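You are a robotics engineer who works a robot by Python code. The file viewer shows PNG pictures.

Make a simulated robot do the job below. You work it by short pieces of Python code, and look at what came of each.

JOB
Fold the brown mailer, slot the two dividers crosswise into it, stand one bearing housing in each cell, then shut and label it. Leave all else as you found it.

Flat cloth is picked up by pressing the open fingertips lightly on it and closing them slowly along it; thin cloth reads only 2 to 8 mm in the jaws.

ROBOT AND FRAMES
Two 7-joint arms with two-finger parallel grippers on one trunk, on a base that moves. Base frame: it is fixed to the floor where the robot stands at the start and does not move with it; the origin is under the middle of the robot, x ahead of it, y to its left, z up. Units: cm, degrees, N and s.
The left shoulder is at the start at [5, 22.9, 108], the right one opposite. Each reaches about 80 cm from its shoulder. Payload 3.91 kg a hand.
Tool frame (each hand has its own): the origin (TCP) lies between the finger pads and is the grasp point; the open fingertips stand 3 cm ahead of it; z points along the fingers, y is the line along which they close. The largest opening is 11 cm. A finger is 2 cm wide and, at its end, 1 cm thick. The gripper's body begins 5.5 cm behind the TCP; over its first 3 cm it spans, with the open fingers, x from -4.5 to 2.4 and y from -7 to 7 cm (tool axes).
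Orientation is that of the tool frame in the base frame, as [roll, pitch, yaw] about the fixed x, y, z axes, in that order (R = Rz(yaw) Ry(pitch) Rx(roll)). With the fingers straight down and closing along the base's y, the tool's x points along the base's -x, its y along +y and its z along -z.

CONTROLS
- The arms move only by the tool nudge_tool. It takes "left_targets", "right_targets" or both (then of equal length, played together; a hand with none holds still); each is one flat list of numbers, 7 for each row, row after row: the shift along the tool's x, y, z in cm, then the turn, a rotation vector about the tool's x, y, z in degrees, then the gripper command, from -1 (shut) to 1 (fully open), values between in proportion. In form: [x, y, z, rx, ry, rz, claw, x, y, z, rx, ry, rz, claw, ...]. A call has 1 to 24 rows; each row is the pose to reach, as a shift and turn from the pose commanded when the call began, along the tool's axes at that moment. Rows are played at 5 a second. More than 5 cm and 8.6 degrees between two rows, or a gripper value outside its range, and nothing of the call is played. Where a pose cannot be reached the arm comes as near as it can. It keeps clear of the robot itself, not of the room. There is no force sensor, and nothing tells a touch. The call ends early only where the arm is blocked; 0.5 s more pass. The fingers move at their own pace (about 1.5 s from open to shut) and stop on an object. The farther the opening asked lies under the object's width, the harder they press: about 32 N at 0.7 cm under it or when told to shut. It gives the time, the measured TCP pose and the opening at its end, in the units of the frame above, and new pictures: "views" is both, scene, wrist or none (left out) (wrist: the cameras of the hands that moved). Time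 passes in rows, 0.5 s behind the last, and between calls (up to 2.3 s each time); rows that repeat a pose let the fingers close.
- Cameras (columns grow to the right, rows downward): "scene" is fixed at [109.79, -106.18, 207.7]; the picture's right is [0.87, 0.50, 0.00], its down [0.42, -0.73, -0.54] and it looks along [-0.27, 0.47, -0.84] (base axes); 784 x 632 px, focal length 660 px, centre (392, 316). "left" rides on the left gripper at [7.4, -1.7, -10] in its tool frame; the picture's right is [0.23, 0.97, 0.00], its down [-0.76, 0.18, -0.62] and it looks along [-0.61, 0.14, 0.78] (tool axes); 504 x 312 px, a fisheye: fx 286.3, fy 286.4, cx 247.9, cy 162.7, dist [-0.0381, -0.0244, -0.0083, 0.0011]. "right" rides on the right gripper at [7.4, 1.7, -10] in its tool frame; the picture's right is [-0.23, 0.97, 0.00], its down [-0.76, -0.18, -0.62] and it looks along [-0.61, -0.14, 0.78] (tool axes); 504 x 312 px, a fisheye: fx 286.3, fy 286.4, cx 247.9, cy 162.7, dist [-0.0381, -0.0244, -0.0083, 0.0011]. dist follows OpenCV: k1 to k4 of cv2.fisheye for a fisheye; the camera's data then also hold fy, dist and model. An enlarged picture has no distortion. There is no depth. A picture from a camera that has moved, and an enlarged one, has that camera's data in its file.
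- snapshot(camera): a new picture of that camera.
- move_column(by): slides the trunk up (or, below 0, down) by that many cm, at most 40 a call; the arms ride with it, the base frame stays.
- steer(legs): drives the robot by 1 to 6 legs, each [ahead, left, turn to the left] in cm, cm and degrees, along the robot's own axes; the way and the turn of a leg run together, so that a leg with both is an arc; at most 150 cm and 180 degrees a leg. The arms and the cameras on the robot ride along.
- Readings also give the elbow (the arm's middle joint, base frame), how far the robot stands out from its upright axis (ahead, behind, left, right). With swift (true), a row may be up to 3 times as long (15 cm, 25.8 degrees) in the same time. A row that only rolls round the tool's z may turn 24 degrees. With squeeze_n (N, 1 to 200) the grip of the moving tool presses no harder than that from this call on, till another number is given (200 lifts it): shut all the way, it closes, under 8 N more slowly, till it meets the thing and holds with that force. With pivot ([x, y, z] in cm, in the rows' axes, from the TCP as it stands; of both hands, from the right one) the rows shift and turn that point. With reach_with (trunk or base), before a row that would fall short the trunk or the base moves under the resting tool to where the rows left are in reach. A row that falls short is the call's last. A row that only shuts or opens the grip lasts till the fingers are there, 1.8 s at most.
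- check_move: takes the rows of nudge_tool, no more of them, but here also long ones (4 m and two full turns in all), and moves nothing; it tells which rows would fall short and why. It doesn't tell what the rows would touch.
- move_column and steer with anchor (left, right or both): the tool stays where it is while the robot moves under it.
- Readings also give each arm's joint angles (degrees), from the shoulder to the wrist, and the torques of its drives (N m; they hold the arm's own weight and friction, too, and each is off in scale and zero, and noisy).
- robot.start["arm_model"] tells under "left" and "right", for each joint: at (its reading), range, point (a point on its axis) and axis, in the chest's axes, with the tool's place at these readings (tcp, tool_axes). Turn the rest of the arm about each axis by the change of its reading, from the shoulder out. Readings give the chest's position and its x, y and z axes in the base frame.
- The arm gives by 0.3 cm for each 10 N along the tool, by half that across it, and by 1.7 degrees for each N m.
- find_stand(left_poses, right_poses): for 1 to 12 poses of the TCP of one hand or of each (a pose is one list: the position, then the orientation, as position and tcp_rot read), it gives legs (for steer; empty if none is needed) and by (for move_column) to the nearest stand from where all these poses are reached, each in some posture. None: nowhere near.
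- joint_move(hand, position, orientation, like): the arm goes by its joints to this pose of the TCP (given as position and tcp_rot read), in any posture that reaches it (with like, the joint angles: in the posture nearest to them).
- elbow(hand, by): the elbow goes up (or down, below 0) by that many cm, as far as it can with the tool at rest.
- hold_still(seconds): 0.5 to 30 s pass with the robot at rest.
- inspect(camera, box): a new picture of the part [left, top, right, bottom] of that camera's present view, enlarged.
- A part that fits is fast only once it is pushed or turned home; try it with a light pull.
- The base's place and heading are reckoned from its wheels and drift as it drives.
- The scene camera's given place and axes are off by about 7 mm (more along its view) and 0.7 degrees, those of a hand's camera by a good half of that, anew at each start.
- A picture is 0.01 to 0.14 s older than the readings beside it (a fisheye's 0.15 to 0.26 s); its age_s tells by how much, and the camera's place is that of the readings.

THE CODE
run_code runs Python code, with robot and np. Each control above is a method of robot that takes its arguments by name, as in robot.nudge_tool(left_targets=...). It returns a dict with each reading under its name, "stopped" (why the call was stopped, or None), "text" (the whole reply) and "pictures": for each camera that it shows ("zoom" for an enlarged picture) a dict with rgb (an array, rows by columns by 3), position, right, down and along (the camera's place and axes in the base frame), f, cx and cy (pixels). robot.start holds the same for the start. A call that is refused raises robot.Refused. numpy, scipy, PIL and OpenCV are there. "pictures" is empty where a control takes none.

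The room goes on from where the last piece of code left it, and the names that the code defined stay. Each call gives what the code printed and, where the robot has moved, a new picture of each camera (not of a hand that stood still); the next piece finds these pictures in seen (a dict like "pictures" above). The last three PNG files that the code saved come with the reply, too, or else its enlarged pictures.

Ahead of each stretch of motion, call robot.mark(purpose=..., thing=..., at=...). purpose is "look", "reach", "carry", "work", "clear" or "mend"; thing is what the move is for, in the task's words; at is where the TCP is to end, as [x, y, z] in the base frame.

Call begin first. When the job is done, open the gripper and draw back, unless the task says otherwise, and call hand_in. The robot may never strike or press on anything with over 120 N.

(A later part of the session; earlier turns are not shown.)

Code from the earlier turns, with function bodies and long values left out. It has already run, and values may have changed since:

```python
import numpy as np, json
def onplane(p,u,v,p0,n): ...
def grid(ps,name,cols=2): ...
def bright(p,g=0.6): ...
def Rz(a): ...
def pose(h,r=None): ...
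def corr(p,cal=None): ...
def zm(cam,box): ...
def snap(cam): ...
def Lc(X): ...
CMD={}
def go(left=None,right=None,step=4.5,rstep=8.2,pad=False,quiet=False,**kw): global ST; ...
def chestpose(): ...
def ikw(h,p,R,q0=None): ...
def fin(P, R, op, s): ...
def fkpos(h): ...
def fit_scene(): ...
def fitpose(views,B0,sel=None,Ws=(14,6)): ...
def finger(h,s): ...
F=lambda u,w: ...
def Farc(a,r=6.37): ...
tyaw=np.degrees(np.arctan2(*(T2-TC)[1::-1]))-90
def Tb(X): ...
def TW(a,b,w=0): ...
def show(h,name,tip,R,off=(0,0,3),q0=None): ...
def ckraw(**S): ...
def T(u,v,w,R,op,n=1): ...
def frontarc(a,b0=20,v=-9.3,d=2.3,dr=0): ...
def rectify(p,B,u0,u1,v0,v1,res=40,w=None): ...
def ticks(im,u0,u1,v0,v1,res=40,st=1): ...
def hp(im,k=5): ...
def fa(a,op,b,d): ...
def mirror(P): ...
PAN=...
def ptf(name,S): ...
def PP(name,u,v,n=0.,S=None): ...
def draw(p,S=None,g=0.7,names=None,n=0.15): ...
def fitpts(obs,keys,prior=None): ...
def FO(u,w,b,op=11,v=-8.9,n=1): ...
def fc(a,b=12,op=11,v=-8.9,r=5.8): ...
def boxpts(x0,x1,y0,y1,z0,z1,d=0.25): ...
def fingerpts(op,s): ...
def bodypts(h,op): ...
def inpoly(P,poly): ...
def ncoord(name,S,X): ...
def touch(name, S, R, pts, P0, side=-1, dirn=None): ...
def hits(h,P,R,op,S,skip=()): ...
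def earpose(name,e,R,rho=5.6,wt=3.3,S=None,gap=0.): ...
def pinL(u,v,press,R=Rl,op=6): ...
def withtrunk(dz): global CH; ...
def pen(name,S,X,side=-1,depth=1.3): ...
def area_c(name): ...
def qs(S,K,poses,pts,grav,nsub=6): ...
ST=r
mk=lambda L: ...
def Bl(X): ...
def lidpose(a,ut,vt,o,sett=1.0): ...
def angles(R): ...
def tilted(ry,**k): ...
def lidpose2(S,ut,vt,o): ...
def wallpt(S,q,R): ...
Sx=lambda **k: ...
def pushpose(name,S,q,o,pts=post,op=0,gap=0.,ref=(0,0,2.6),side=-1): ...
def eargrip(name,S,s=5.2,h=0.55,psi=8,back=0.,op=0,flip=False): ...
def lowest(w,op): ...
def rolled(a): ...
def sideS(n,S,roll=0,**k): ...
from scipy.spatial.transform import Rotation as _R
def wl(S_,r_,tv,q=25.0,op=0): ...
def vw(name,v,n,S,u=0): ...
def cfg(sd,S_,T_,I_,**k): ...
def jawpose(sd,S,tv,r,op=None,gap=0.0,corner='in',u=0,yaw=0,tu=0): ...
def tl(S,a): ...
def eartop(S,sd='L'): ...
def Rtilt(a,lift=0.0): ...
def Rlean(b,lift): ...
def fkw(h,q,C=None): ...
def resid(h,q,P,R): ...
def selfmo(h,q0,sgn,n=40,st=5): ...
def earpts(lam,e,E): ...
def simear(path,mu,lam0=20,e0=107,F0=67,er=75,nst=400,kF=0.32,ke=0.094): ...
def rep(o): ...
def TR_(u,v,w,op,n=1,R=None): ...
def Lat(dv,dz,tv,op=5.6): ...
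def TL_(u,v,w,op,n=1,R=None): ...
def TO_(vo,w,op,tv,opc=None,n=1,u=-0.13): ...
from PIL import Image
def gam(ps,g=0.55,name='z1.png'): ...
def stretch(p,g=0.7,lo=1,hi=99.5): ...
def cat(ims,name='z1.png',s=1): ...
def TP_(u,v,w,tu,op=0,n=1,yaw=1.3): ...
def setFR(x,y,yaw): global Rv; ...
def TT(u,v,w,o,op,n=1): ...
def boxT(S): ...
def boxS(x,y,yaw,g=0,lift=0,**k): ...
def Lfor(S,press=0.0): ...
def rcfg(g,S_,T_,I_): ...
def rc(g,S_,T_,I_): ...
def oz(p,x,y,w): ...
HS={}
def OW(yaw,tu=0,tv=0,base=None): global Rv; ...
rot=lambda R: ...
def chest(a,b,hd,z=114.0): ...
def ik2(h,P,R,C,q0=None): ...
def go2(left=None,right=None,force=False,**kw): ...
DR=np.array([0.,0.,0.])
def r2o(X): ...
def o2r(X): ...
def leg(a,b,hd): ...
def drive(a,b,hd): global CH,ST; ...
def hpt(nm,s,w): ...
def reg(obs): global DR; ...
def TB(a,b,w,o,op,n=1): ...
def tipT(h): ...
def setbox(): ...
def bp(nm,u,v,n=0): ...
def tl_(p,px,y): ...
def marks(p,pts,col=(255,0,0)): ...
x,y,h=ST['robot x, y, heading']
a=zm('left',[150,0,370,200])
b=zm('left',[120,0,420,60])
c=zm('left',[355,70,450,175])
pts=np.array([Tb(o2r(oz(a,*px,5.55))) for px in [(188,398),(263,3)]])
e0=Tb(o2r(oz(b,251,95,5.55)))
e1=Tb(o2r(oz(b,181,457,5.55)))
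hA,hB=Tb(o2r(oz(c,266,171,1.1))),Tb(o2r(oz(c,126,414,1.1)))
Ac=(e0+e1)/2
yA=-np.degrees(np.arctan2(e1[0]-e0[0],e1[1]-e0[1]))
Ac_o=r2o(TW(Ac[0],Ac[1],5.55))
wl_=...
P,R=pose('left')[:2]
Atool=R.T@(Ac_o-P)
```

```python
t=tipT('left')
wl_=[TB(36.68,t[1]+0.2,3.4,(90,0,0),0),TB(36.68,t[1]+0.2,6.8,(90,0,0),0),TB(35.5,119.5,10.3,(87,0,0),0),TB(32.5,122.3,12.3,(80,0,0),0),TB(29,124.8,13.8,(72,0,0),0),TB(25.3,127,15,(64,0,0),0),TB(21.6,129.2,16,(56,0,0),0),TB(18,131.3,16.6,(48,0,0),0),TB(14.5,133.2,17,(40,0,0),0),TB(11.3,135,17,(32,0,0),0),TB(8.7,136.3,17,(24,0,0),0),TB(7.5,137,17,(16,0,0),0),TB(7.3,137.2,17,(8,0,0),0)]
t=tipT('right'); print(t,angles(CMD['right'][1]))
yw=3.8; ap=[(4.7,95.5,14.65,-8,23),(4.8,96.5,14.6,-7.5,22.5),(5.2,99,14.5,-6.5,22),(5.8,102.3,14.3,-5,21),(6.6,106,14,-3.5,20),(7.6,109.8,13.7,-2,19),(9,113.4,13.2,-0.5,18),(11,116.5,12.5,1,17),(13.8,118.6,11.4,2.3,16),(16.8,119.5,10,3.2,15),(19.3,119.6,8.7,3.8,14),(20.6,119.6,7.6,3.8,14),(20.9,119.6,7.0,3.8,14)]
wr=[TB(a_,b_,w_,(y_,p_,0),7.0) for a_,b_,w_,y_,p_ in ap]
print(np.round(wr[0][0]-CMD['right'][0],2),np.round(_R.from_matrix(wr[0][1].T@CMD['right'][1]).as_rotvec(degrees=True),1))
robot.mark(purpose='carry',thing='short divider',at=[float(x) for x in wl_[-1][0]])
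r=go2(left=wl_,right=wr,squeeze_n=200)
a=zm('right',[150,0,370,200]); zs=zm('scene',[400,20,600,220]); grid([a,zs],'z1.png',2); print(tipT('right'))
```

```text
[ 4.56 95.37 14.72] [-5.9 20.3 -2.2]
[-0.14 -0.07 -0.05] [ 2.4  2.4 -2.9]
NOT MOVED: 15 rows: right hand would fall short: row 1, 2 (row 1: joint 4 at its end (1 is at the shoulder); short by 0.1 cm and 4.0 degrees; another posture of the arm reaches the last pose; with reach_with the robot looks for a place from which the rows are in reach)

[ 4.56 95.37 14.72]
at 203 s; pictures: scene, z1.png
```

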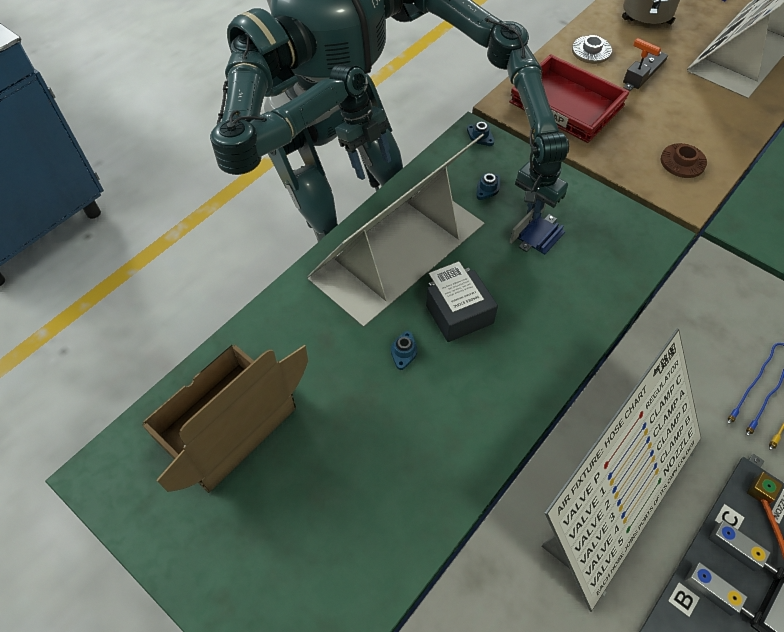

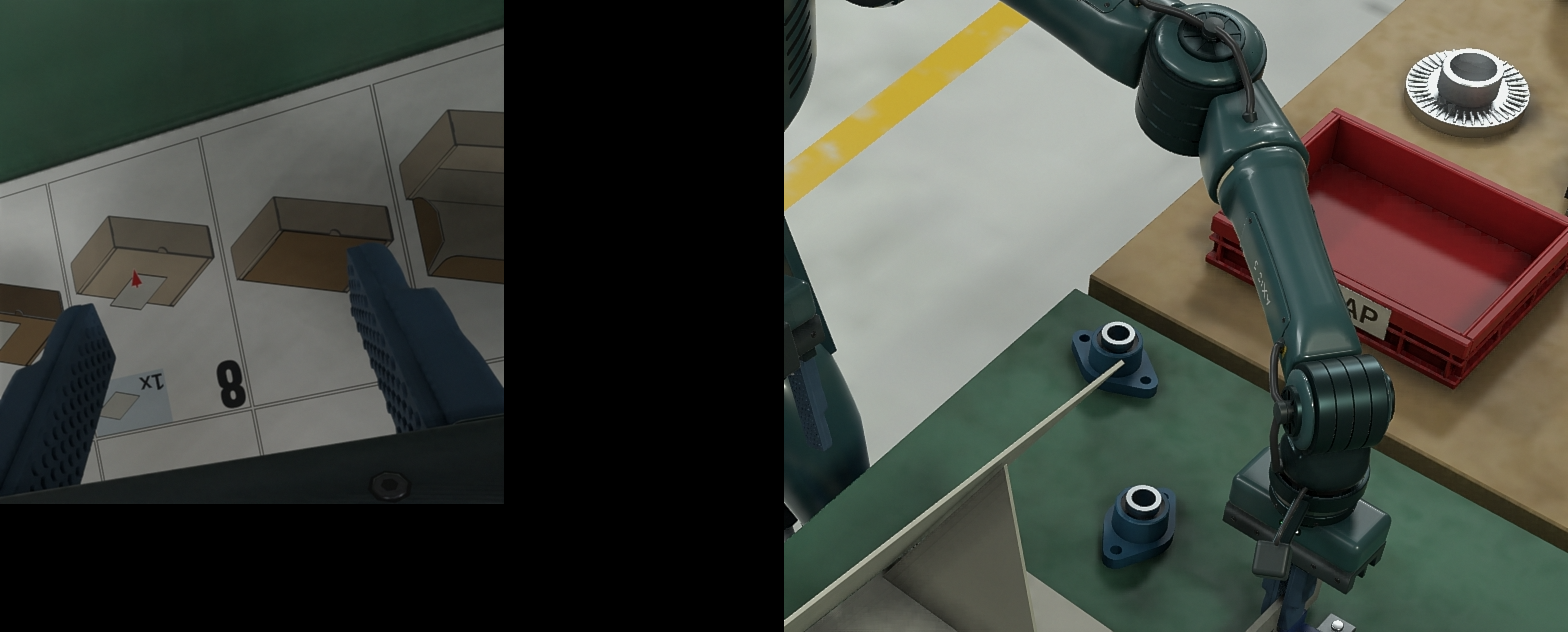

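```python
ap=[(4.9,95.6,14.7,-7.5,20),(5.3,96.6,14.6,-7,19.5),(5.8,99,14.5,-6.5,19),(6.3,102.3,14.3,-5,18.5),(6.9,106,14,-3.5,18),(7.7,109.8,13.7,-2,17.5),(9,113.4,13.2,-0.5,17),(11,116.5,12.5,1,16),(13.8,118.6,11.4,2.3,15.5),(16.8,119.5,10,3.2,15),(19.3,119.6,8.7,3.8,14),(20.6,119.6,7.6,3.8,14),(20.9,119.6,7.0,3.8,14)]
wr=[TB(a_,b_,w_,(y_,p_,-2 if i<2 else 0),7.0) for i,(a_,b_,w_,y_,p_) in enumerate(ap)]
r=go2(left=wl_,right=wr,squeeze_n=200)
a=zm('right',[150,0,370,200]); zs=zm('scene',[400,20,600,220]); grid([a,zs],'z1.png',2); print(tipT('right'))
```

```text
left t 206.2 tip [-13.61 104.76  16.92] err [-0.2   0.   -0.08] rot err [-0.07 -0.21 -0.15] w 0.48 q [  96.   80.  -86.  138.  -82.   96. -106.] tq [7.96, -1.71, 2.4, 0.14, 0.01, 0.19, 0.16]
right t 206.2 tip [ 0.64 87.42  7.32] err [-0.06 -0.14  0.32] rot err [-0.04 -0.13 -0.18] w 7.03 q [  87.   -7.  -98.   77. -105.   79. -104.] tq [14.21, 0.15, 7.23, -0.1, -0.26, -0.17, -0.06]
[ 20.84 119.46   7.32]
at 206 s; pictures: scene, right, left, z1.png
```

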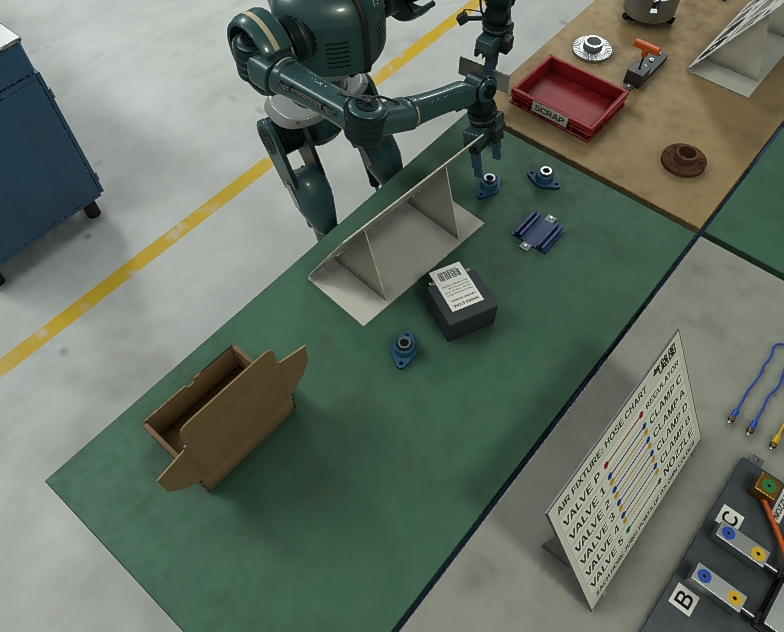

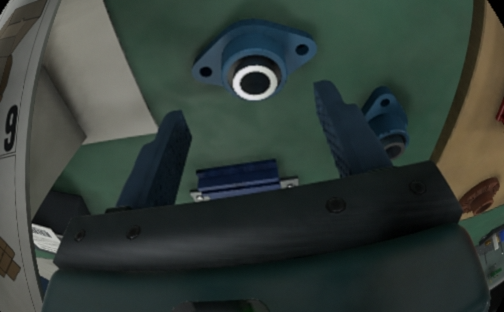

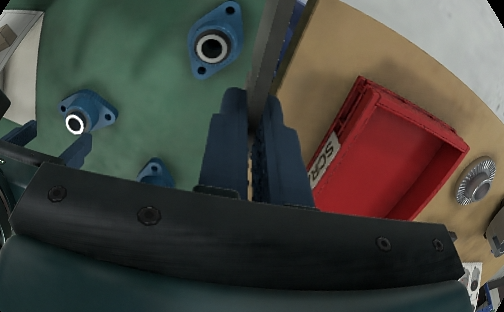

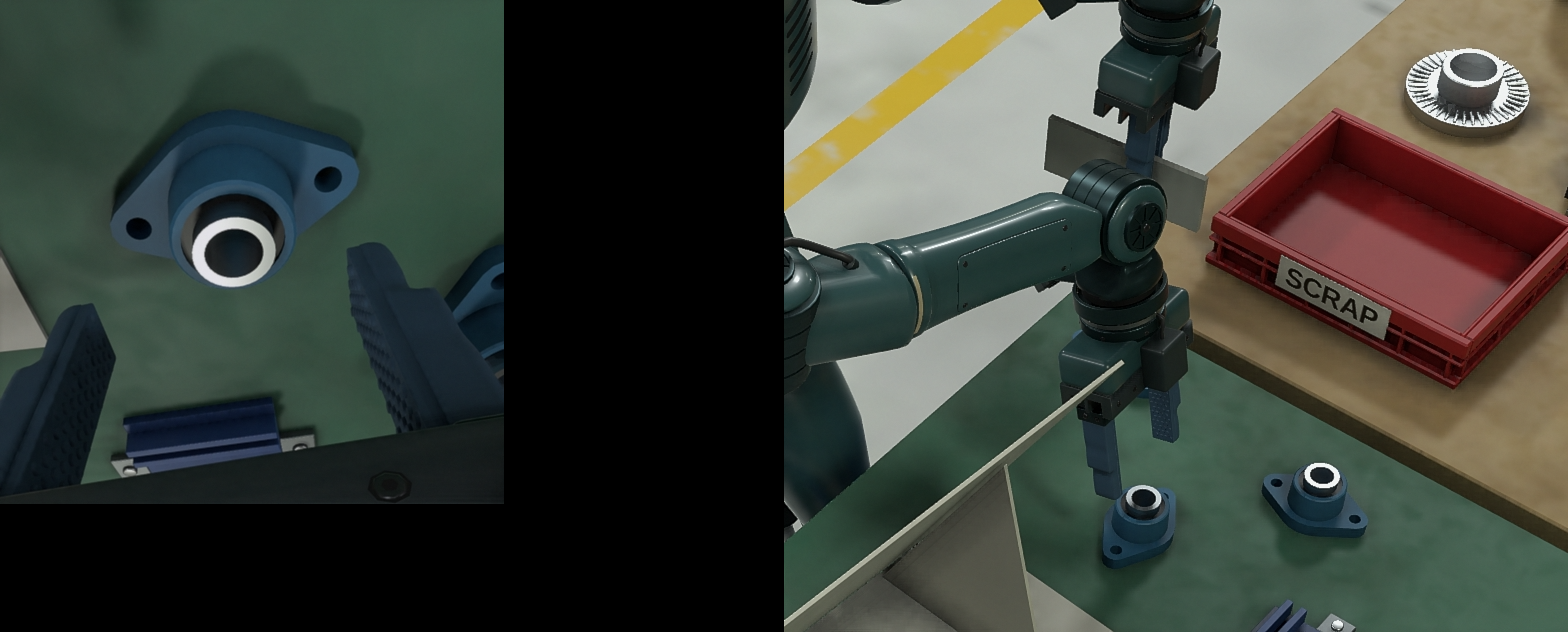

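```python
def hmeas(p,h1,h2,ring=None):
    A,B=Tb(o2r(oz(p,*h1,1.1))),Tb(o2r(oz(p,*h2,1.1))); c=(A+B)/2; ang=np.degrees(np.arctan2(*(B-A)[[1,0]]))%180
    print('centre',np.round(c[:2],2),'holes',round(np.linalg.norm(A-B),2),'axis',round(ang,1),'ring',None if ring is None else np.round(Tb(o2r(oz(p,*ring,4.0)))[:2],2)); return c[:2],ang
c,ang=hmeas(a,(139,228),(327,179),(234,252))
yw=ang-90
wr=[TB(c[0]-0.35,c[1]+0.1,4.0,(yw,14,0),7.0),TB(c[0]+0.22,c[1]+0.1,1.5,(yw,14,0),6.0)]
robot.mark(purpose='reach',thing='bearing housing',at=[float(x) for x in wr[-1][0]])
r=go2(right=wr); print(tipT('right'))
r=go(right=[(wr[-1][0],wr[-1][1],0)],squeeze_n=200); print(tipT('right'))
P,R=pose('right')[:2]; HR=(R.T@(r2o(TW(c[0],c[1],0))-P),R.T@OW(yw,0,0,base=tyaw+DR[2])); print(HR[0])
a=zm('right',[150,0,370,200]); grid([a],'z1.png',1)
```

```text
centre [ 21.28 119.93] holes 7.1 axis 93.7 ring [ 21.21 119.95]
right t 207.1 tip [ 1.12 88.45  1.79] err [-0.18  0.41  0.29] rot err [ 0.53 -0.2   0.14] w 6.12 q [  82.  -10. -102.   71. -108.   74. -105.] tq [13.01, 1.33, 4.92, -1.21, -0.47, 0.83, -0.13]
[ 21.35 120.47   1.79]
right t 208.2 tip [ 1.28 88.39  1.74] err [-0.    0.35  0.24] rot err [0.51 0.01 0.34] w 4.48 q [  82.  -10. -102.   70. -108.   73. -105.] tq [12.83, 0.26, 5.48, -0.23, -0.41, 0.19, -0.08]
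[ 21.51 120.41   1.74]
[ 0.66 -0.46  4.63]
at 208 s; pictures: scene, right, z1.png
```

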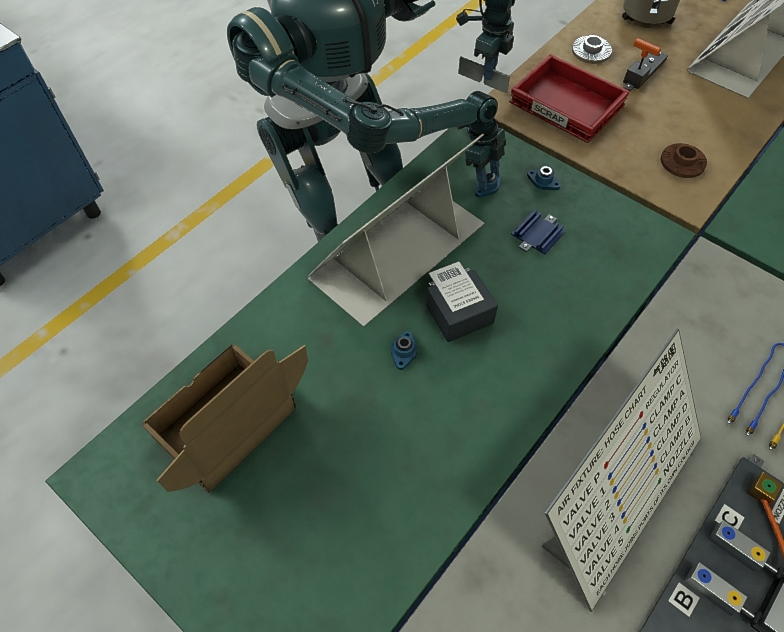

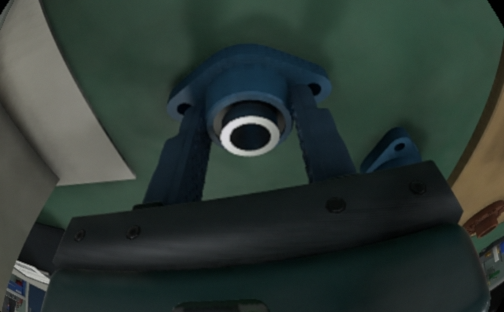

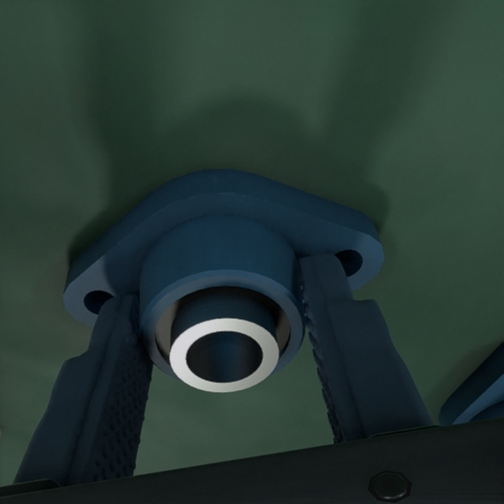

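```python
import inspect as _i
ps=[snap('scene'),snap('left'),snap('right')]
Image.fromarray(ps[0]['rgb']).save('z0.png'); grid(ps[1:],'z1.png',2)
print(tipT('left'),tipT('right'),CMD['left'][2],CMD['right'][2]); print(ST['text'])
print(HS)
```

```text
[  7.1  137.18  16.93] [ 21.51 120.41   1.74] 0.0 0.0
clock: 208.2
left_position: [58.78, 27.92, 99.93]
left_tcp_rot: [-179.8, 0.2, 176.5]
left_width: 0.48
left_joint angles: [95.9, 79.4, -85.7, 138.1, -81.8, 95.6, -106.1]
left_joint torques: [8.37, -1.12, 2.4, 0.44, 0.02, 0.19, 0.12]
left_elbow: [50.7, 56.52, 115.6]
right_position: [69.43, 9.05, 84.65]
right_tcp_rot: [-179.6, 14.0, 172.6]
right_width: 4.48
right_joint angles: [81.5, -10.0, -102.2, 70.4, -108.4, 73.4, -105.4]
right_joint torques: [12.83, 0.26, 5.48, -0.23, -0.41, 0.19, -0.08]
right_elbow: [49.95, -15.61, 109.62]
right joints allow a turn about the tool's z of: [300.0, -60.0]
trunk travel left (down, up): [-36.6, 13.7]
robot x, y, heading: [21.77, 9.65, -18.1]
stands out: [48.7, 29.5, 59.1, 29.5]
chest position: [21.88, 10.2, 114.65]
chest axes: [[0.9498, -0.3127, 0.0003], [0.3127, 0.9498, 0.0001], [-0.0004, 0.0, 1.0]]
{'H1': (array([ 75.34, -44.54,  81.1 ]), np.float64(108.42470656503606)), 'H4': (array([60.29, 25.34, 81.1 ]), np.float64(163.0577733125482)), 'H3': (array([82.01, 18.26, 81.1 ]), np.float64(175.41171561438446)), 'H2': (array([70.5 ,  8.81, 81.1 ]), np.float64(83.76161032108122))}
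at 208 s; pictures: z0.png, z1.png
```

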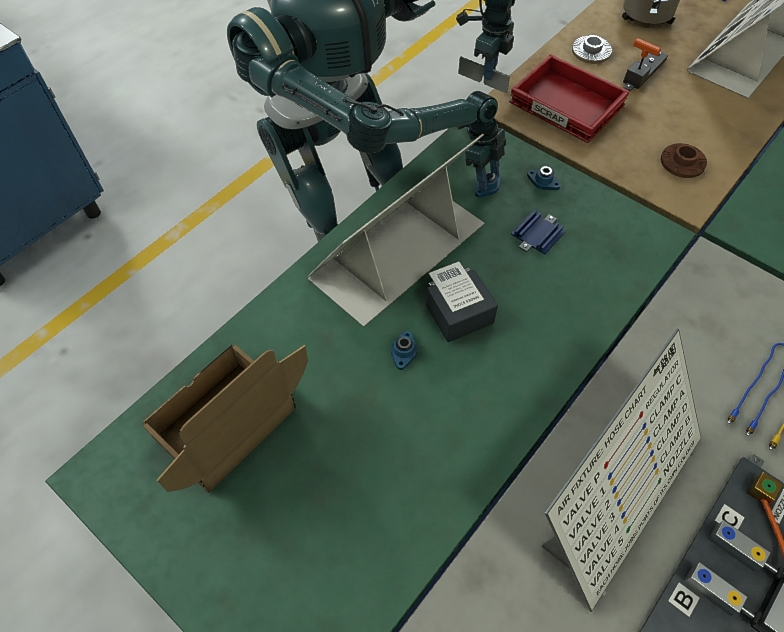

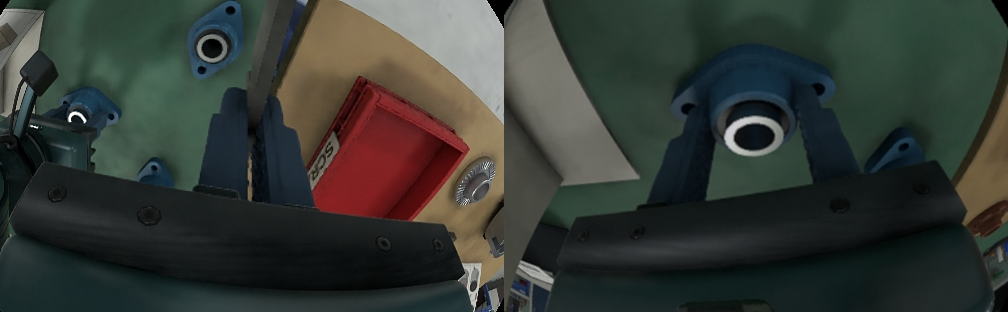

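```python
qL=np.array(ST['left_joint angles']);qR=np.array(ST['right_joint angles'])
for h,q in (('left',qL),('right',qR)):
    print(h,[np.round(Tb(o2r(p)),1) for p in fkw(h,q)[2][[1,3,5]]])
def tipP(a,b,w,o):
    R=OW(*o); return TW(a,b,w)-R@np.array([0,0,3.]),R
for st in [(-26,40,0),(-26,44,0),(-26,44,-3),(-26,48,-5)]:
    C=chest(*st,z=114.5)
    out=[]
    for h,q0,t in [('left',[80,10,-90,70,-90,80,-100],(20.7,31.5,3.1,(-1.6,0,0))),('left',[80,10,-90,70,-90,80,-100],(20.7,31.5,13,(-1.6,0,0))),('right',qR,(22.9,36.8,2.1,(-1.6,14,0))),('right',qR,(22,36.8,12,(-1.6,14,0)))]:
        P,R=tipP(*t); q,e,pts=ik2(h,P,R,C,q0); out.append((h[0],np.round(q).astype(int).tolist(),round(e,2),np.round(Tb(pts[3]),0).tolist()))
    print(st); [print('   ',o) for o in out]
```

```text
left [array([-18. , 135.4,  34.9]), array([ -6. , 164. ,  35.8]), array([  7.2, 137.2,  39.2])]
right [array([-24.7,  90.1,  34.8]), array([ 5.8, 92.9, 30. ]), array([ 16.1, 120.4,  23.2])]
(-26, 40, 0)
    ('l', [81, -4, -96, 67, -96, 82, -111], np.float64(0.0), [9.0, 59.0, 30.0])
    ('l', [91, -2, -90, 70, -90, 90, -110], np.float64(0.0), [10.0, 60.0, 35.0])
    ('r', [85, 18, -103, 93, -111, 73, -97], np.float64(0.0), [9.0, 9.0, 31.0])
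    ('r', [93, 21, -96, 99, -102, 82, -97], np.float64(0.0), [9.0, 8.0, 36.0])
(-26, 44, 0)
    ('l', [81, -12, -96, 57, -95, 82, -113], np.float64(0.0), [9.0, 59.0, 30.0])
    ('l', [90, -11, -90, 61, -90, 90, -112], np.float64(0.0), [9.0, 59.0, 35.0])
    ('r', [85, 25, -104, 98, -111, 72, -99], np.float64(0.0), [8.0, 10.0, 32.0])
    ('r', [94, 28, -97, 104, -102, 82, -100], np.float64(0.0), [7.0, 8.0, 36.0])
(-26, 44, -3)
    ('l', [81, -7, -96, 62, -96, 82, -110], np.float64(0.0), [10.0, 59.0, 30.0])
    ('l', [91, -6, -90, 65, -90, 90, -109], np.float64(0.0), [10.0, 60.0, 35.0])
    ('r', [85, 21, -104, 95, -110, 72, -101], np.float64(0.0), [7.0, 10.0, 32.0])
    ('r', [93, 24, -96, 101, -101, 81, -102], np.float64(0.0), [6.0, 9.0, 36.0])
(-26, 48, -5)
    ('l', [81, -13, -96, 53, -95, 82, -111], np.float64(0.0), [9.0, 59.0, 30.0])
    ('l', [90, -12, -90, 57, -90, 90, -110], np.float64(0.0), [10.0, 60.0, 35.0])
    ('r', [85, 25, -104, 96, -110, 70, -105], np.float64(0.0), [5.0, 11.0, 32.0])
    ('r', [94, 28, -96, 102, -101, 80, -106], np.float64(0.0), [4.0, 10.0, 36.0])
at 208 s; pictures: none, as the robot has not moved
```

```python
R0=CMD['right'][1].copy()
def TR(a,b,w,R,op,n=1): return (r2o(TW(a,b,w))-R@np.array([0,0,3.]),R,op,n)
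robot.mark(purpose='carry',thing='bearing housing',at=[float(x) for x in TR(4.5,78,14,Rz(-13.6)@R0,0)[0]])
r=go2(right=[TR(21.4,120.4,5.5,R0,0,2),TR(16,120.4,11,Rz(-2)@R0,0),TR(9,118,14,Rz(-5)@R0,0),TR(5.5,108,14,Rz(-8)@R0,0),TR(4.5,78,14,Rz(-13.6)@R0,0)])
print(tipT('right'))
```

```text
right t 212.5 tip [-14.87  45.52  13.92] err [-0.39  0.01 -0.08] rot err [0.15 0.15 0.24] w 4.48 q [  92.   82.  -90.  137. -101.   84. -122.] tq [7.3, 0.32, 7.44, -0.22, -0.45, -0.41, -0.06]
[ 4.1  78.03 13.92]
at 213 s; pictures: scene, right
```

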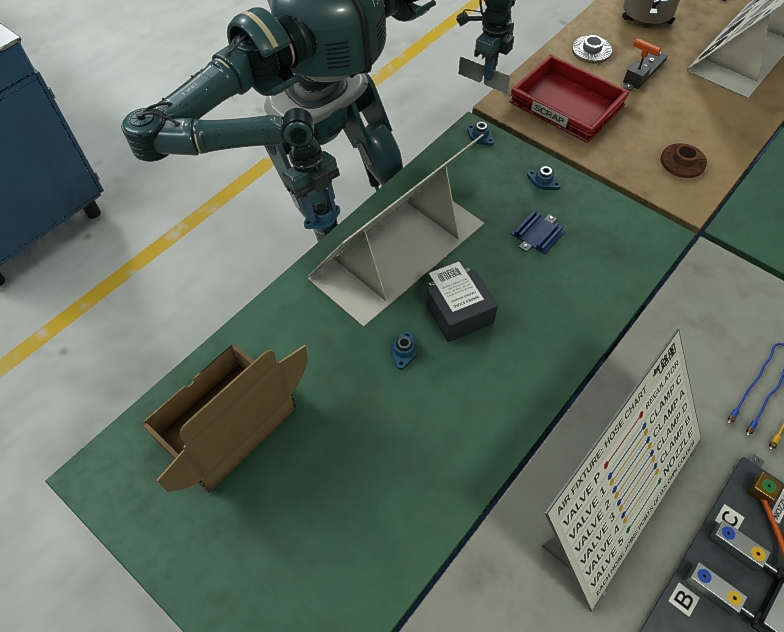

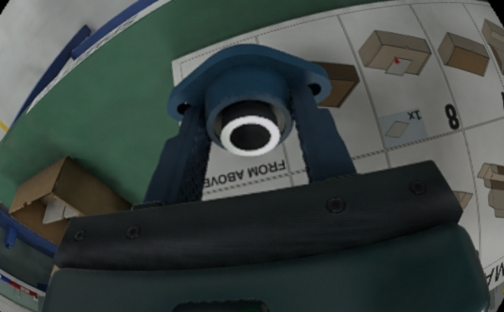

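```python
robot.mark(purpose='carry',thing='short divider and bearing housing',at=[float(x) for x in r2o(TW(3.5,71,20))])
r=drive(-26,42,0)
pl,pr=snap('left'),snap('right')
print(tipT('left'),tipT('right'))
grid([bright(pl,0.7),bright(pr,0.7)],'z1.png',2)
```

```text
leg [5.4, -70.8, 8.3] stopped None t 218.8 now [-26.2  45.5] 0.2 chest z 114.76
[ 3.38 73.93 16.95] [ 8.96 15.16 13.99]
at 219 s; pictures: scene, right, left, z1.png
```

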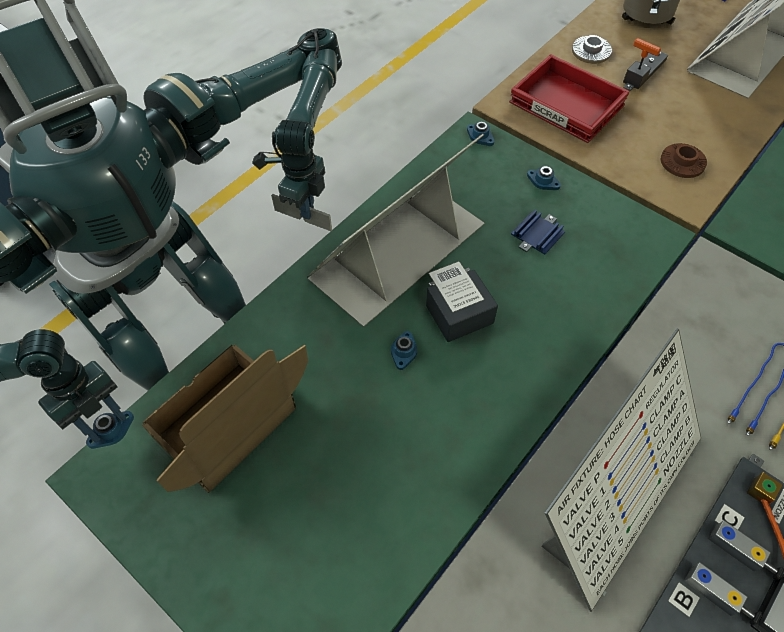

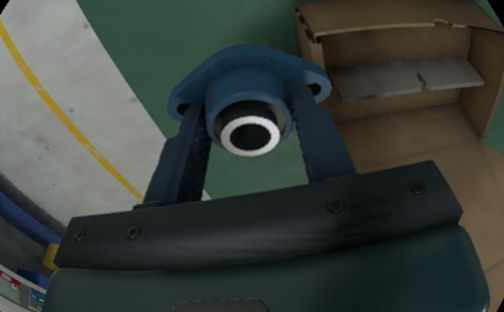

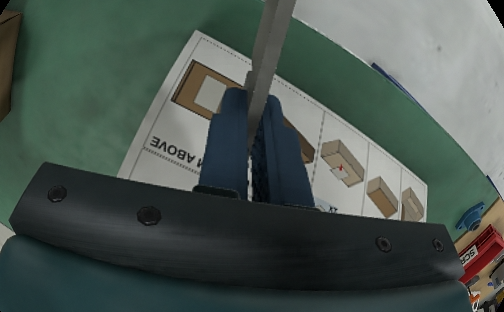

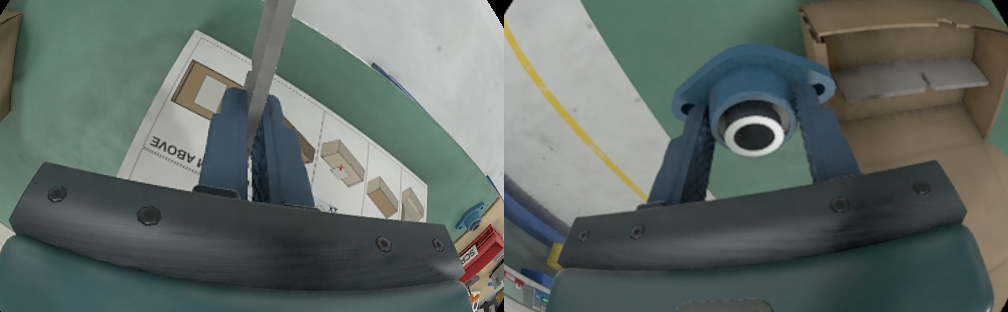

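```python
z1=zm('right',[285,0,504,150])
Image.fromarray(draw(z1,g=0.6,names=['base','F','B','SL','SR'] if 'SR' in PAN else None)).save('z1.png'); Image.fromarray(bright(z1,0.6)).save('z2.png')
print(list(PAN), z1['rgb'].shape)
```

```text
['base', 'F', 'B', 'lid', 'tuck', 'eFL', 'eBL', 'SL', 'TL', 'IL', 'WL', 'slotLa', 'slotLb', 'eFR', 'eBR', 'SR', 'TR', 'IR', 'WR', 'slotRa', 'slotRb'] (504, 504, 3)
at 219 s; pictures: z1.png, z2.png
```

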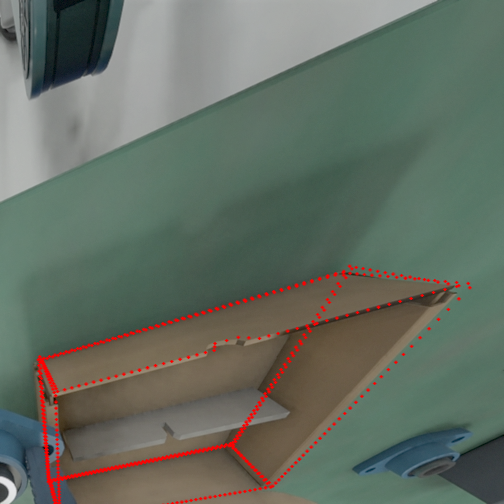

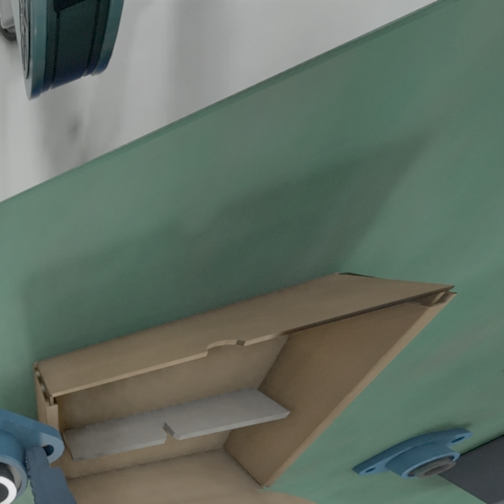

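```python
reg([(z1,bp('base',-8.4,-11.7,-0.15),(35,364)),(z1,bp('base',-8.4,11.7,-0.15),(340,273)),(z1,bp('F',-15.57,-1.3),(207,352)),(z1,bp('F',-15.57,1.3),(241,342)),(z1,bp('base',8.2,11.1,0.15),(224,449)),(z1,bp('F',-15.57,11.58),(453,288))])
setbox()
z2=zm('right',[390,40,460,110]); z3=zm('right',[320,50,390,120]); z4=zm('right',[434,30,504,100])
grid([bright(z3,0.6),bright(z2,0.6),bright(z4,0.6),draw(z1,g=0.6,names=['base','F','B','SL','SR'])],'z1.png',2)
for px in [(64,436),(165,427),(177,437),(289,411),(73,457)]: print(px,np.round(Lc(oz(z1,*px,5.35)),2))
print(Lc(pose('left')[0]),angles(pose('left')[1]),Lc(pose('right')[0]),angles(pose('right')[1]))
```

```text
DR [-0.84 -0.31  0.82] res [ 0.01 -0.05 -0.72  0.05 -0.3   0.35  0.83  0.14 -0.16 -0.4   0.31 -0.11]
(64, 436) [ -3.39 -10.23   5.35]
(165, 427) [-1.64 -0.77  5.35]
(177, 437) [-0.02  0.78  5.35]
(289, 411) [-0.19 10.06  5.35]
(73, 457) [-0.43 -9.34  5.35]
[-15.35  41.97  19.95] [15.9  0.3 -0.2] [ -9.43 -16.64  16.9 ] [-1.8 13.8 -1.1]
at 219 s; pictures: z1.png
```

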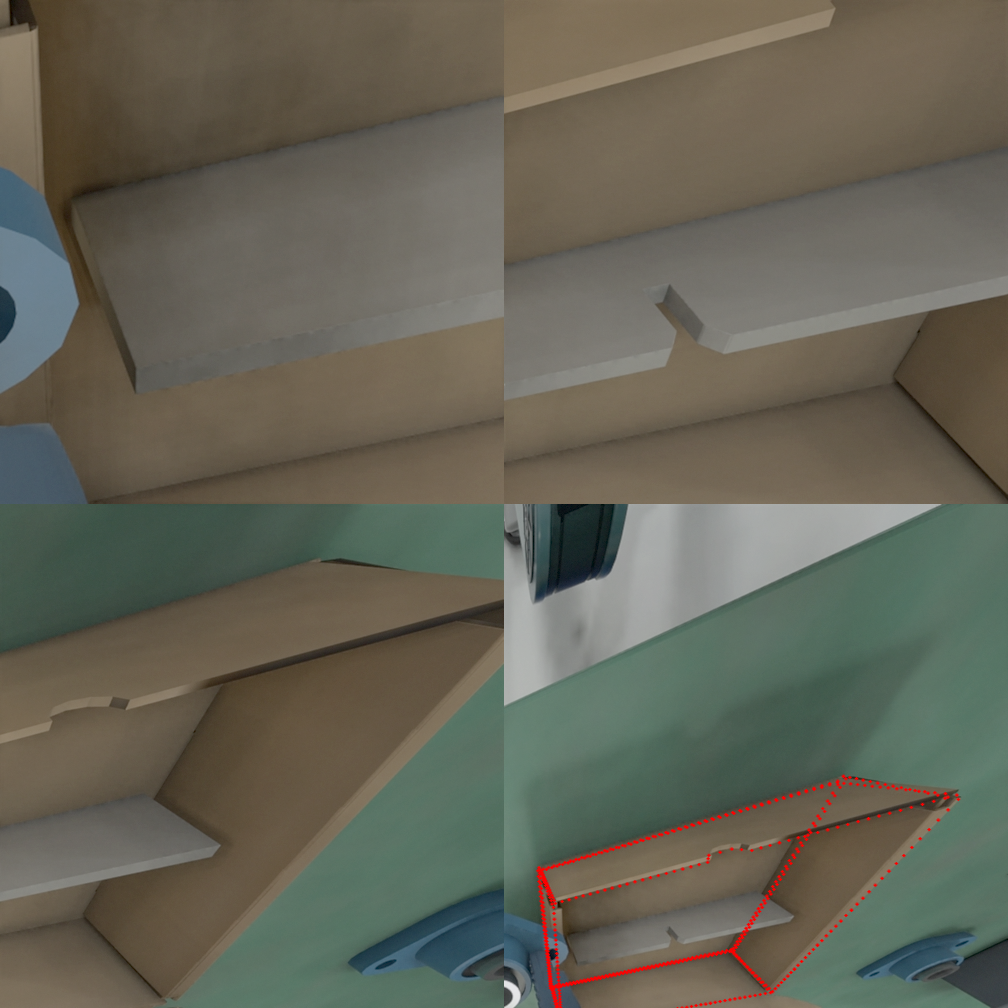

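```python
robot.mark(purpose='carry',thing='short divider',at=[float(x) for x in TT(2.1,0.4,3.1,(0,0,0),0)[0]])
r=go2(left=[TT(-5,18,15,(6,0,0),0),TT(0.5,5,12.5,(1,0,0),0),TT(1.8,0.4,11.2,(0,0,0),0,2)])
pl=snap('left'); zl=zm('left',[170,0,340,170]); zr=zm('right',[370,0,504,134])
grid([bright(zl,0.6),bright(zr,0.6),draw(pl,g=0.6,names=['base','F','B','SL','SR'])],'z1.png',2)
```

```text
left t 221.7 tip [ 1.66  0.84 11.05] err [-0.15  0.43 -0.15] rot err [ 0.2  -0.3   0.08] w 0.48 q [  89.  -12.  -92.   61.  -90.   88. -108.] tq [18.47, 0.45, 3.18, 1.16, 0.04, 0.13, 0.15]
at 222 s; pictures: scene, left, z1.png
```

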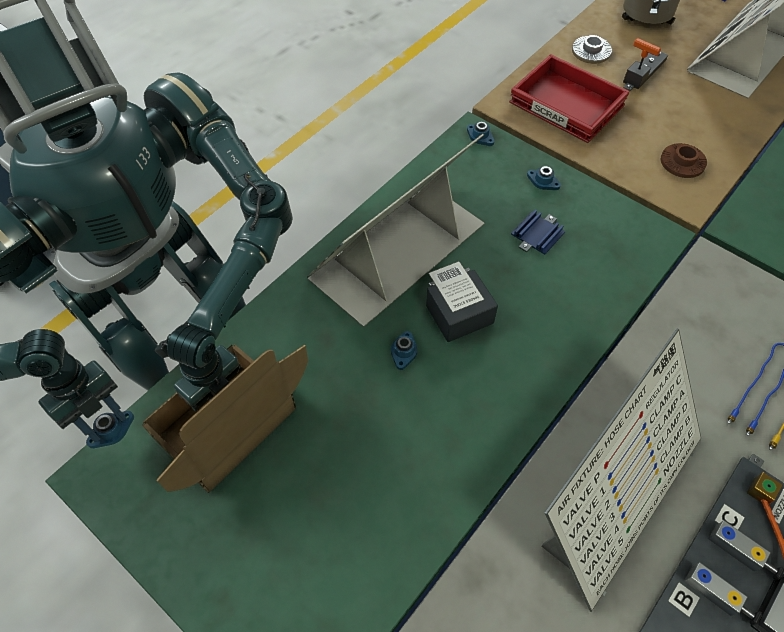

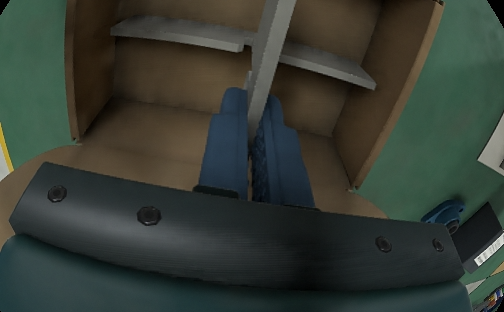

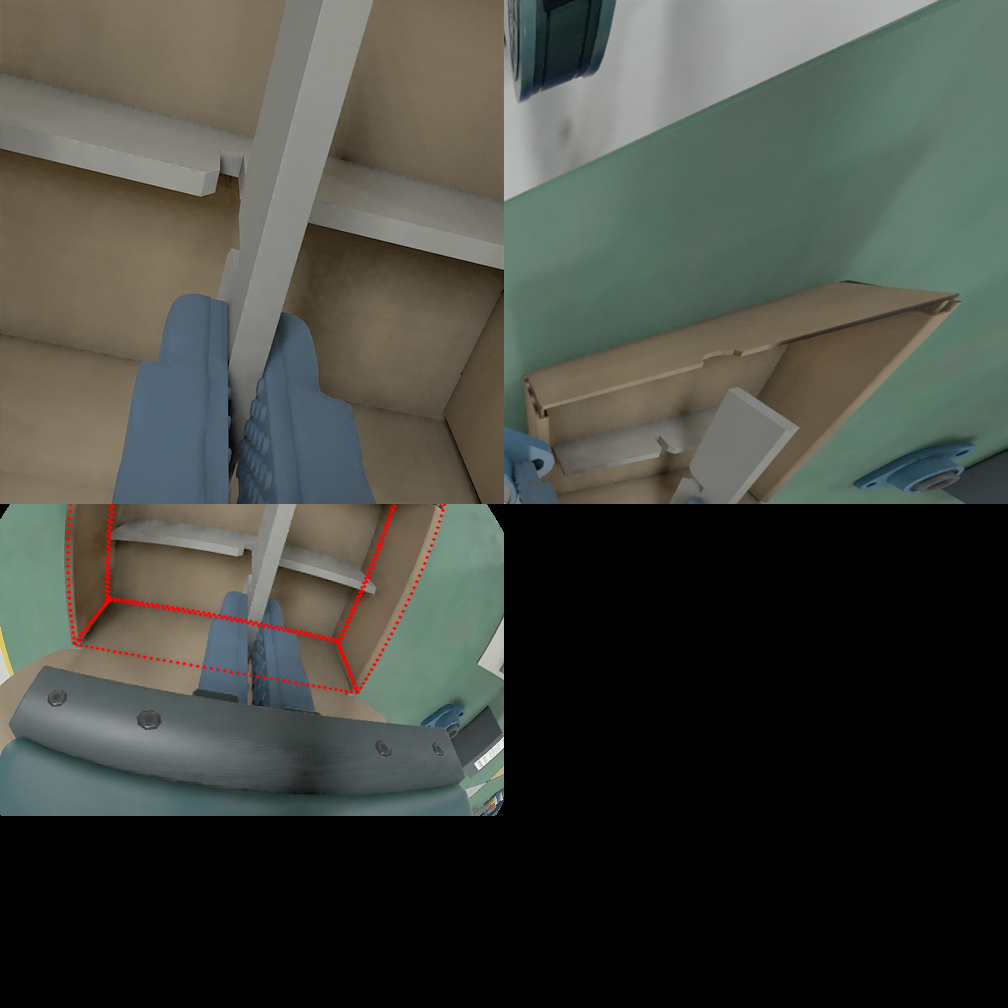

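```python
zl2=zm('left',[225,25,285,85]); zr2=zm('right',[395,55,465,125])
grid([bright(zl2,0.6),bright(zr2,0.6)],'z1.png',2)
for px in [(204,171),(201,195),(0,125),(0,149),(315,202),(309,222),(504,245),(504,268)]: print('Btop',px,np.round(Lc(oz(zl,*px,5.35)),2))
for px in [(221,151),(243,155),(219,172),(240,176)]: print('slot bottom',px,np.round(Lc(oz(zl,*px,2.85)),2))
P,R=pose('left'); 
def inA(p,px,y): 
    X=onplane(corr(p),*px,P+R@np.array([0,y,0]),R[:,1]); return np.round(Lc(X),2),np.round(R.T@(X-P),2)
def atZ(p,px,z):
    X=onplane(corr(p),*px,P+R@np.array([0,0,z]),R[:,2]); return np.round(Lc(X),2),np.round(R.T@(X-P),2)
for px in [(322,0),(373,0),(232,372),(262,375)]: print('A top',px,*atZ(zl,px,0.7))
for px in [(285,0),(243,155),(231,249),(220,297)]: print('A bot',px,*atZ(zl,px,5.7))
for px in [(111,34),(374,88),(376,83)]: print('B ends',px,np.round(Lc(oz(pl,*px,5.35)),2))
for px in [(114,97),(333,137)]: print('corners',px,np.round(Lc(oz(pl,*px,0.38)),2))
```

```text
Btop (204, 171) [ 0.07 -0.28  5.35]
Btop (201, 195) [ 0.65 -0.24  5.35]
Btop (0, 125) [ 0.14 -5.2   5.35]
Btop (0, 149) [ 0.68 -5.19  5.35]
Btop (315, 202) [0.17 2.61 5.35]
Btop (309, 222) [0.69 2.61 5.35]
Btop (504, 245) [0.12 7.81 5.35]
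Btop (504, 268) [0.69 8.1  5.35]
slot bottom (221, 151) [0.12 0.16 2.85]
slot bottom (243, 155) [0.08 0.78 2.85]
slot bottom (219, 172) [0.67 0.22 2.85]
slot bottom (240, 176) [0.64 0.82 2.85]
A top (322, 0) [-4.31  0.43 13.32] [ 5.96 -0.39  0.7 ]
A top (373, 0) [-4.45  1.04 13.32] [6.1  0.22 0.7 ]
A top (232, 372) [ 0.97  0.53 13.35] [ 0.68 -0.29  0.7 ]
A top (262, 375) [ 0.91  1.04 13.35] [0.74 0.21 0.7 ]
A bot (285, 0) [-3.91  0.44  8.32] [ 5.59 -0.4   5.7 ]
A bot (243, 155) [-1.2   0.32  8.33] [ 2.88 -0.52  5.7 ]
A bot (231, 249) [0.74 0.52 8.34] [ 0.94 -0.32  5.7 ]
A bot (220, 297) [1.89 0.53 8.35] [-0.21 -0.32  5.7 ]
B ends (111, 34) [ 0.54 -9.29  5.35]
B ends (374, 88) [ 0.56 10.16  5.35]
B ends (376, 83) [ 0.12 10.15  5.35]
corners (114, 97) [  8.39 -11.     0.38]
corners (333, 137) [ 8.37 11.19  0.38]
at 222 s; pictures: z1.png
```

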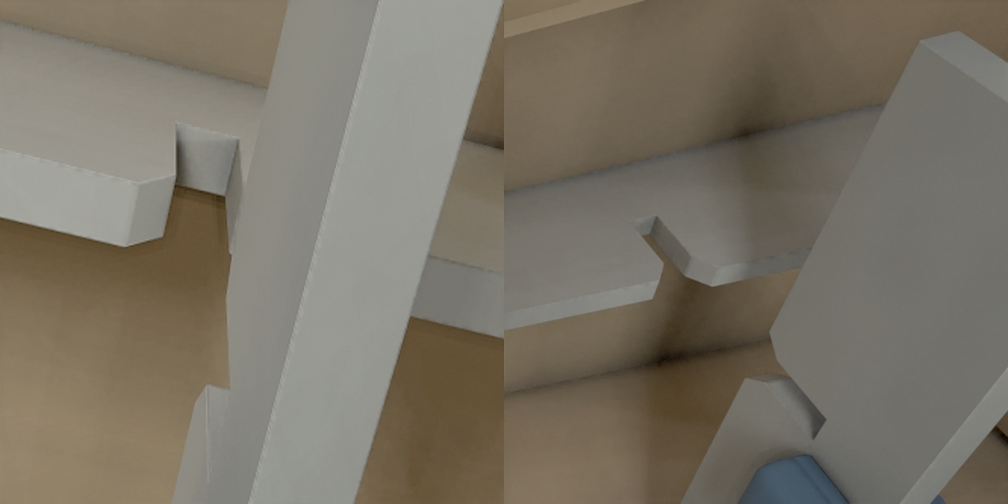

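```python
for px in [(227,299),(207,385)]: print('A mouth',px,*atZ(zl2,px,5.7))
for px in [(177,124),(239,139),(175,184),(226,196)]: print('slot bottom',px,np.round(Lc(oz(zl2,*px,2.85)),2))
for px in [(136,182),(127,246)]: print('B mouth',px,np.round(Lc(oz(zl2,*px,5.35)),2))
for px in [(770-504,333),(745-504,378),(920-504,41)]: print('A from right cam',px,*inA(zr2,px,-0.3))
for px in [(653-504,299),(713-504,286)]: print('B mouth right cam',px,np.round(Lc(oz(zr2,*px,5.35)),2))
print(Lc(P+R@[0,0,3]),angles(R))
```

```text
A mouth (227, 299) [0.01 0.53 8.34] [ 1.67 -0.32  5.7 ]
A mouth (207, 385) [0.72 0.53 8.34] [ 0.95 -0.32  5.7 ]
slot bottom (177, 124) [0.11 0.13 2.85]
slot bottom (239, 139) [0.1  0.79 2.85]
slot bottom (175, 184) [0.69 0.24 2.85]
slot bottom (226, 196) [0.68 0.79 2.85]
B mouth (136, 182) [ 0.09 -0.26  5.35]
B mouth (127, 246) [ 0.67 -0.22  5.35]
A from right cam (266, 333) [-0.83  0.54  8.52] [ 2.51 -0.3   5.52]
A from right cam (241, 378) [0.58 0.54 8.47] [ 1.09 -0.3   5.57]
A from right cam (416, 41) [-7.31  0.53  8.5 ] [ 8.99 -0.3   5.51]
B mouth right cam (149, 299) [ 0.44 -0.13  5.35]
B mouth right cam (209, 286) [0.44 1.27 5.35]
[ 1.66  0.84 11.05] [0.1 0.3 0.2]
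at 222 s; pictures: none, as the robot has not moved
```

```python
r=go2(left=[TT(2.18,0.28,8.7,(0,0,0),0,3)])
zl2=zm('left',[220,35,290,105]); zr2=zm('right',[395,55,465,125])
grid([bright(zl2,0.6),bright(zr2,0.6)],'z1.png',2)
```

```text
left t 222.8 tip [2.05 0.58 8.72] err [-0.14  0.29  0.02] rot err [ 0.2  -0.2   0.18] w 0.48 q [  87.  -13.  -94.   58.  -91.   86. -110.] tq [18.08, -0.52, 2.81, 0.74, -0.04, 0.07, 0.07]
at 223 s; pictures: scene, left, z1.png
```

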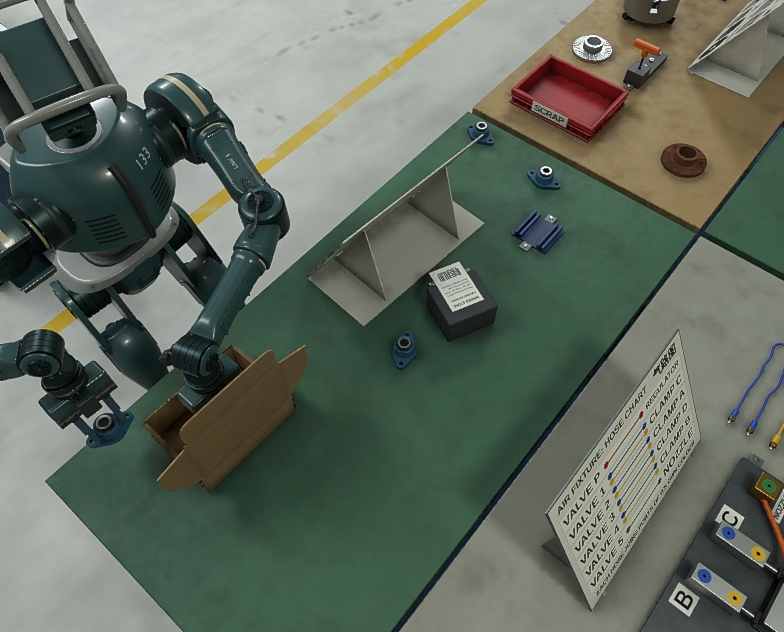

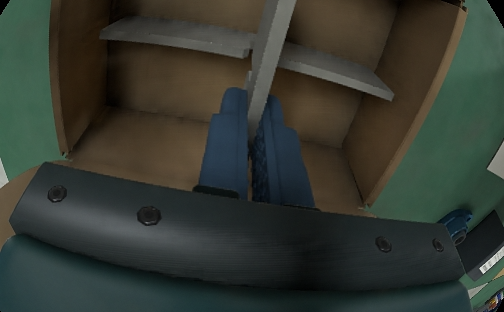

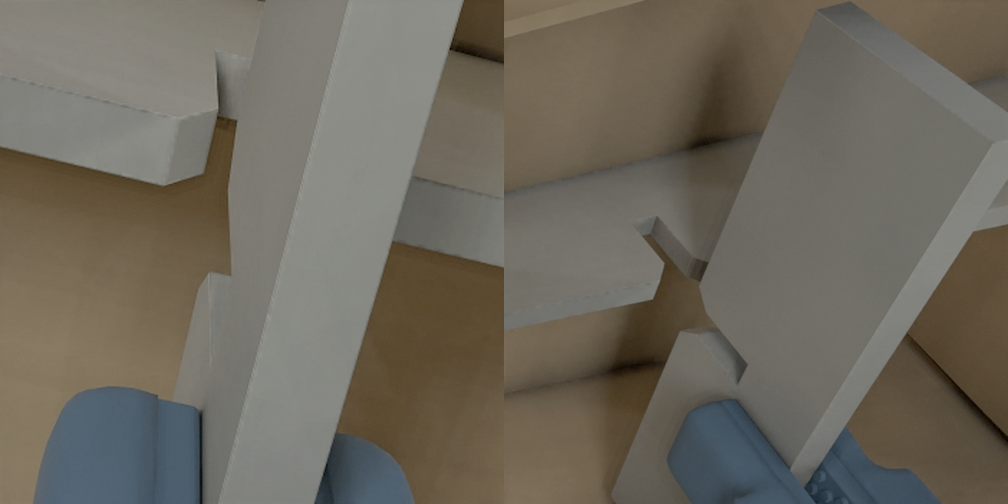

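```python
robot.mark(purpose='work',thing='short divider',at=[float(x) for x in TT(2.1,0.5,3.1,(0,0,0),0)[0]])
r=go2(left=[TT(2.2,0.27,6.9,(0,0,0),0,3)])
zl2=zm('left',[220,35,290,105]); zr2=zm('right',[395,55,465,125])
grid([bright(zl2,0.6),bright(zr2,0.6)],'z1.png',2)
```

```text
left t 223.8 tip [2.02 0.38 6.76] err [-0.19  0.1  -0.14] rot err [ 0.2  -0.2   0.08] w 0.48 q [  85.  -13.  -95.   57.  -92.   84. -110.] tq [17.79, -0.3, 2.72, 1.19, -0.01, 0.11, 0.15]
at 224 s; pictures: scene, left, z1.png
```

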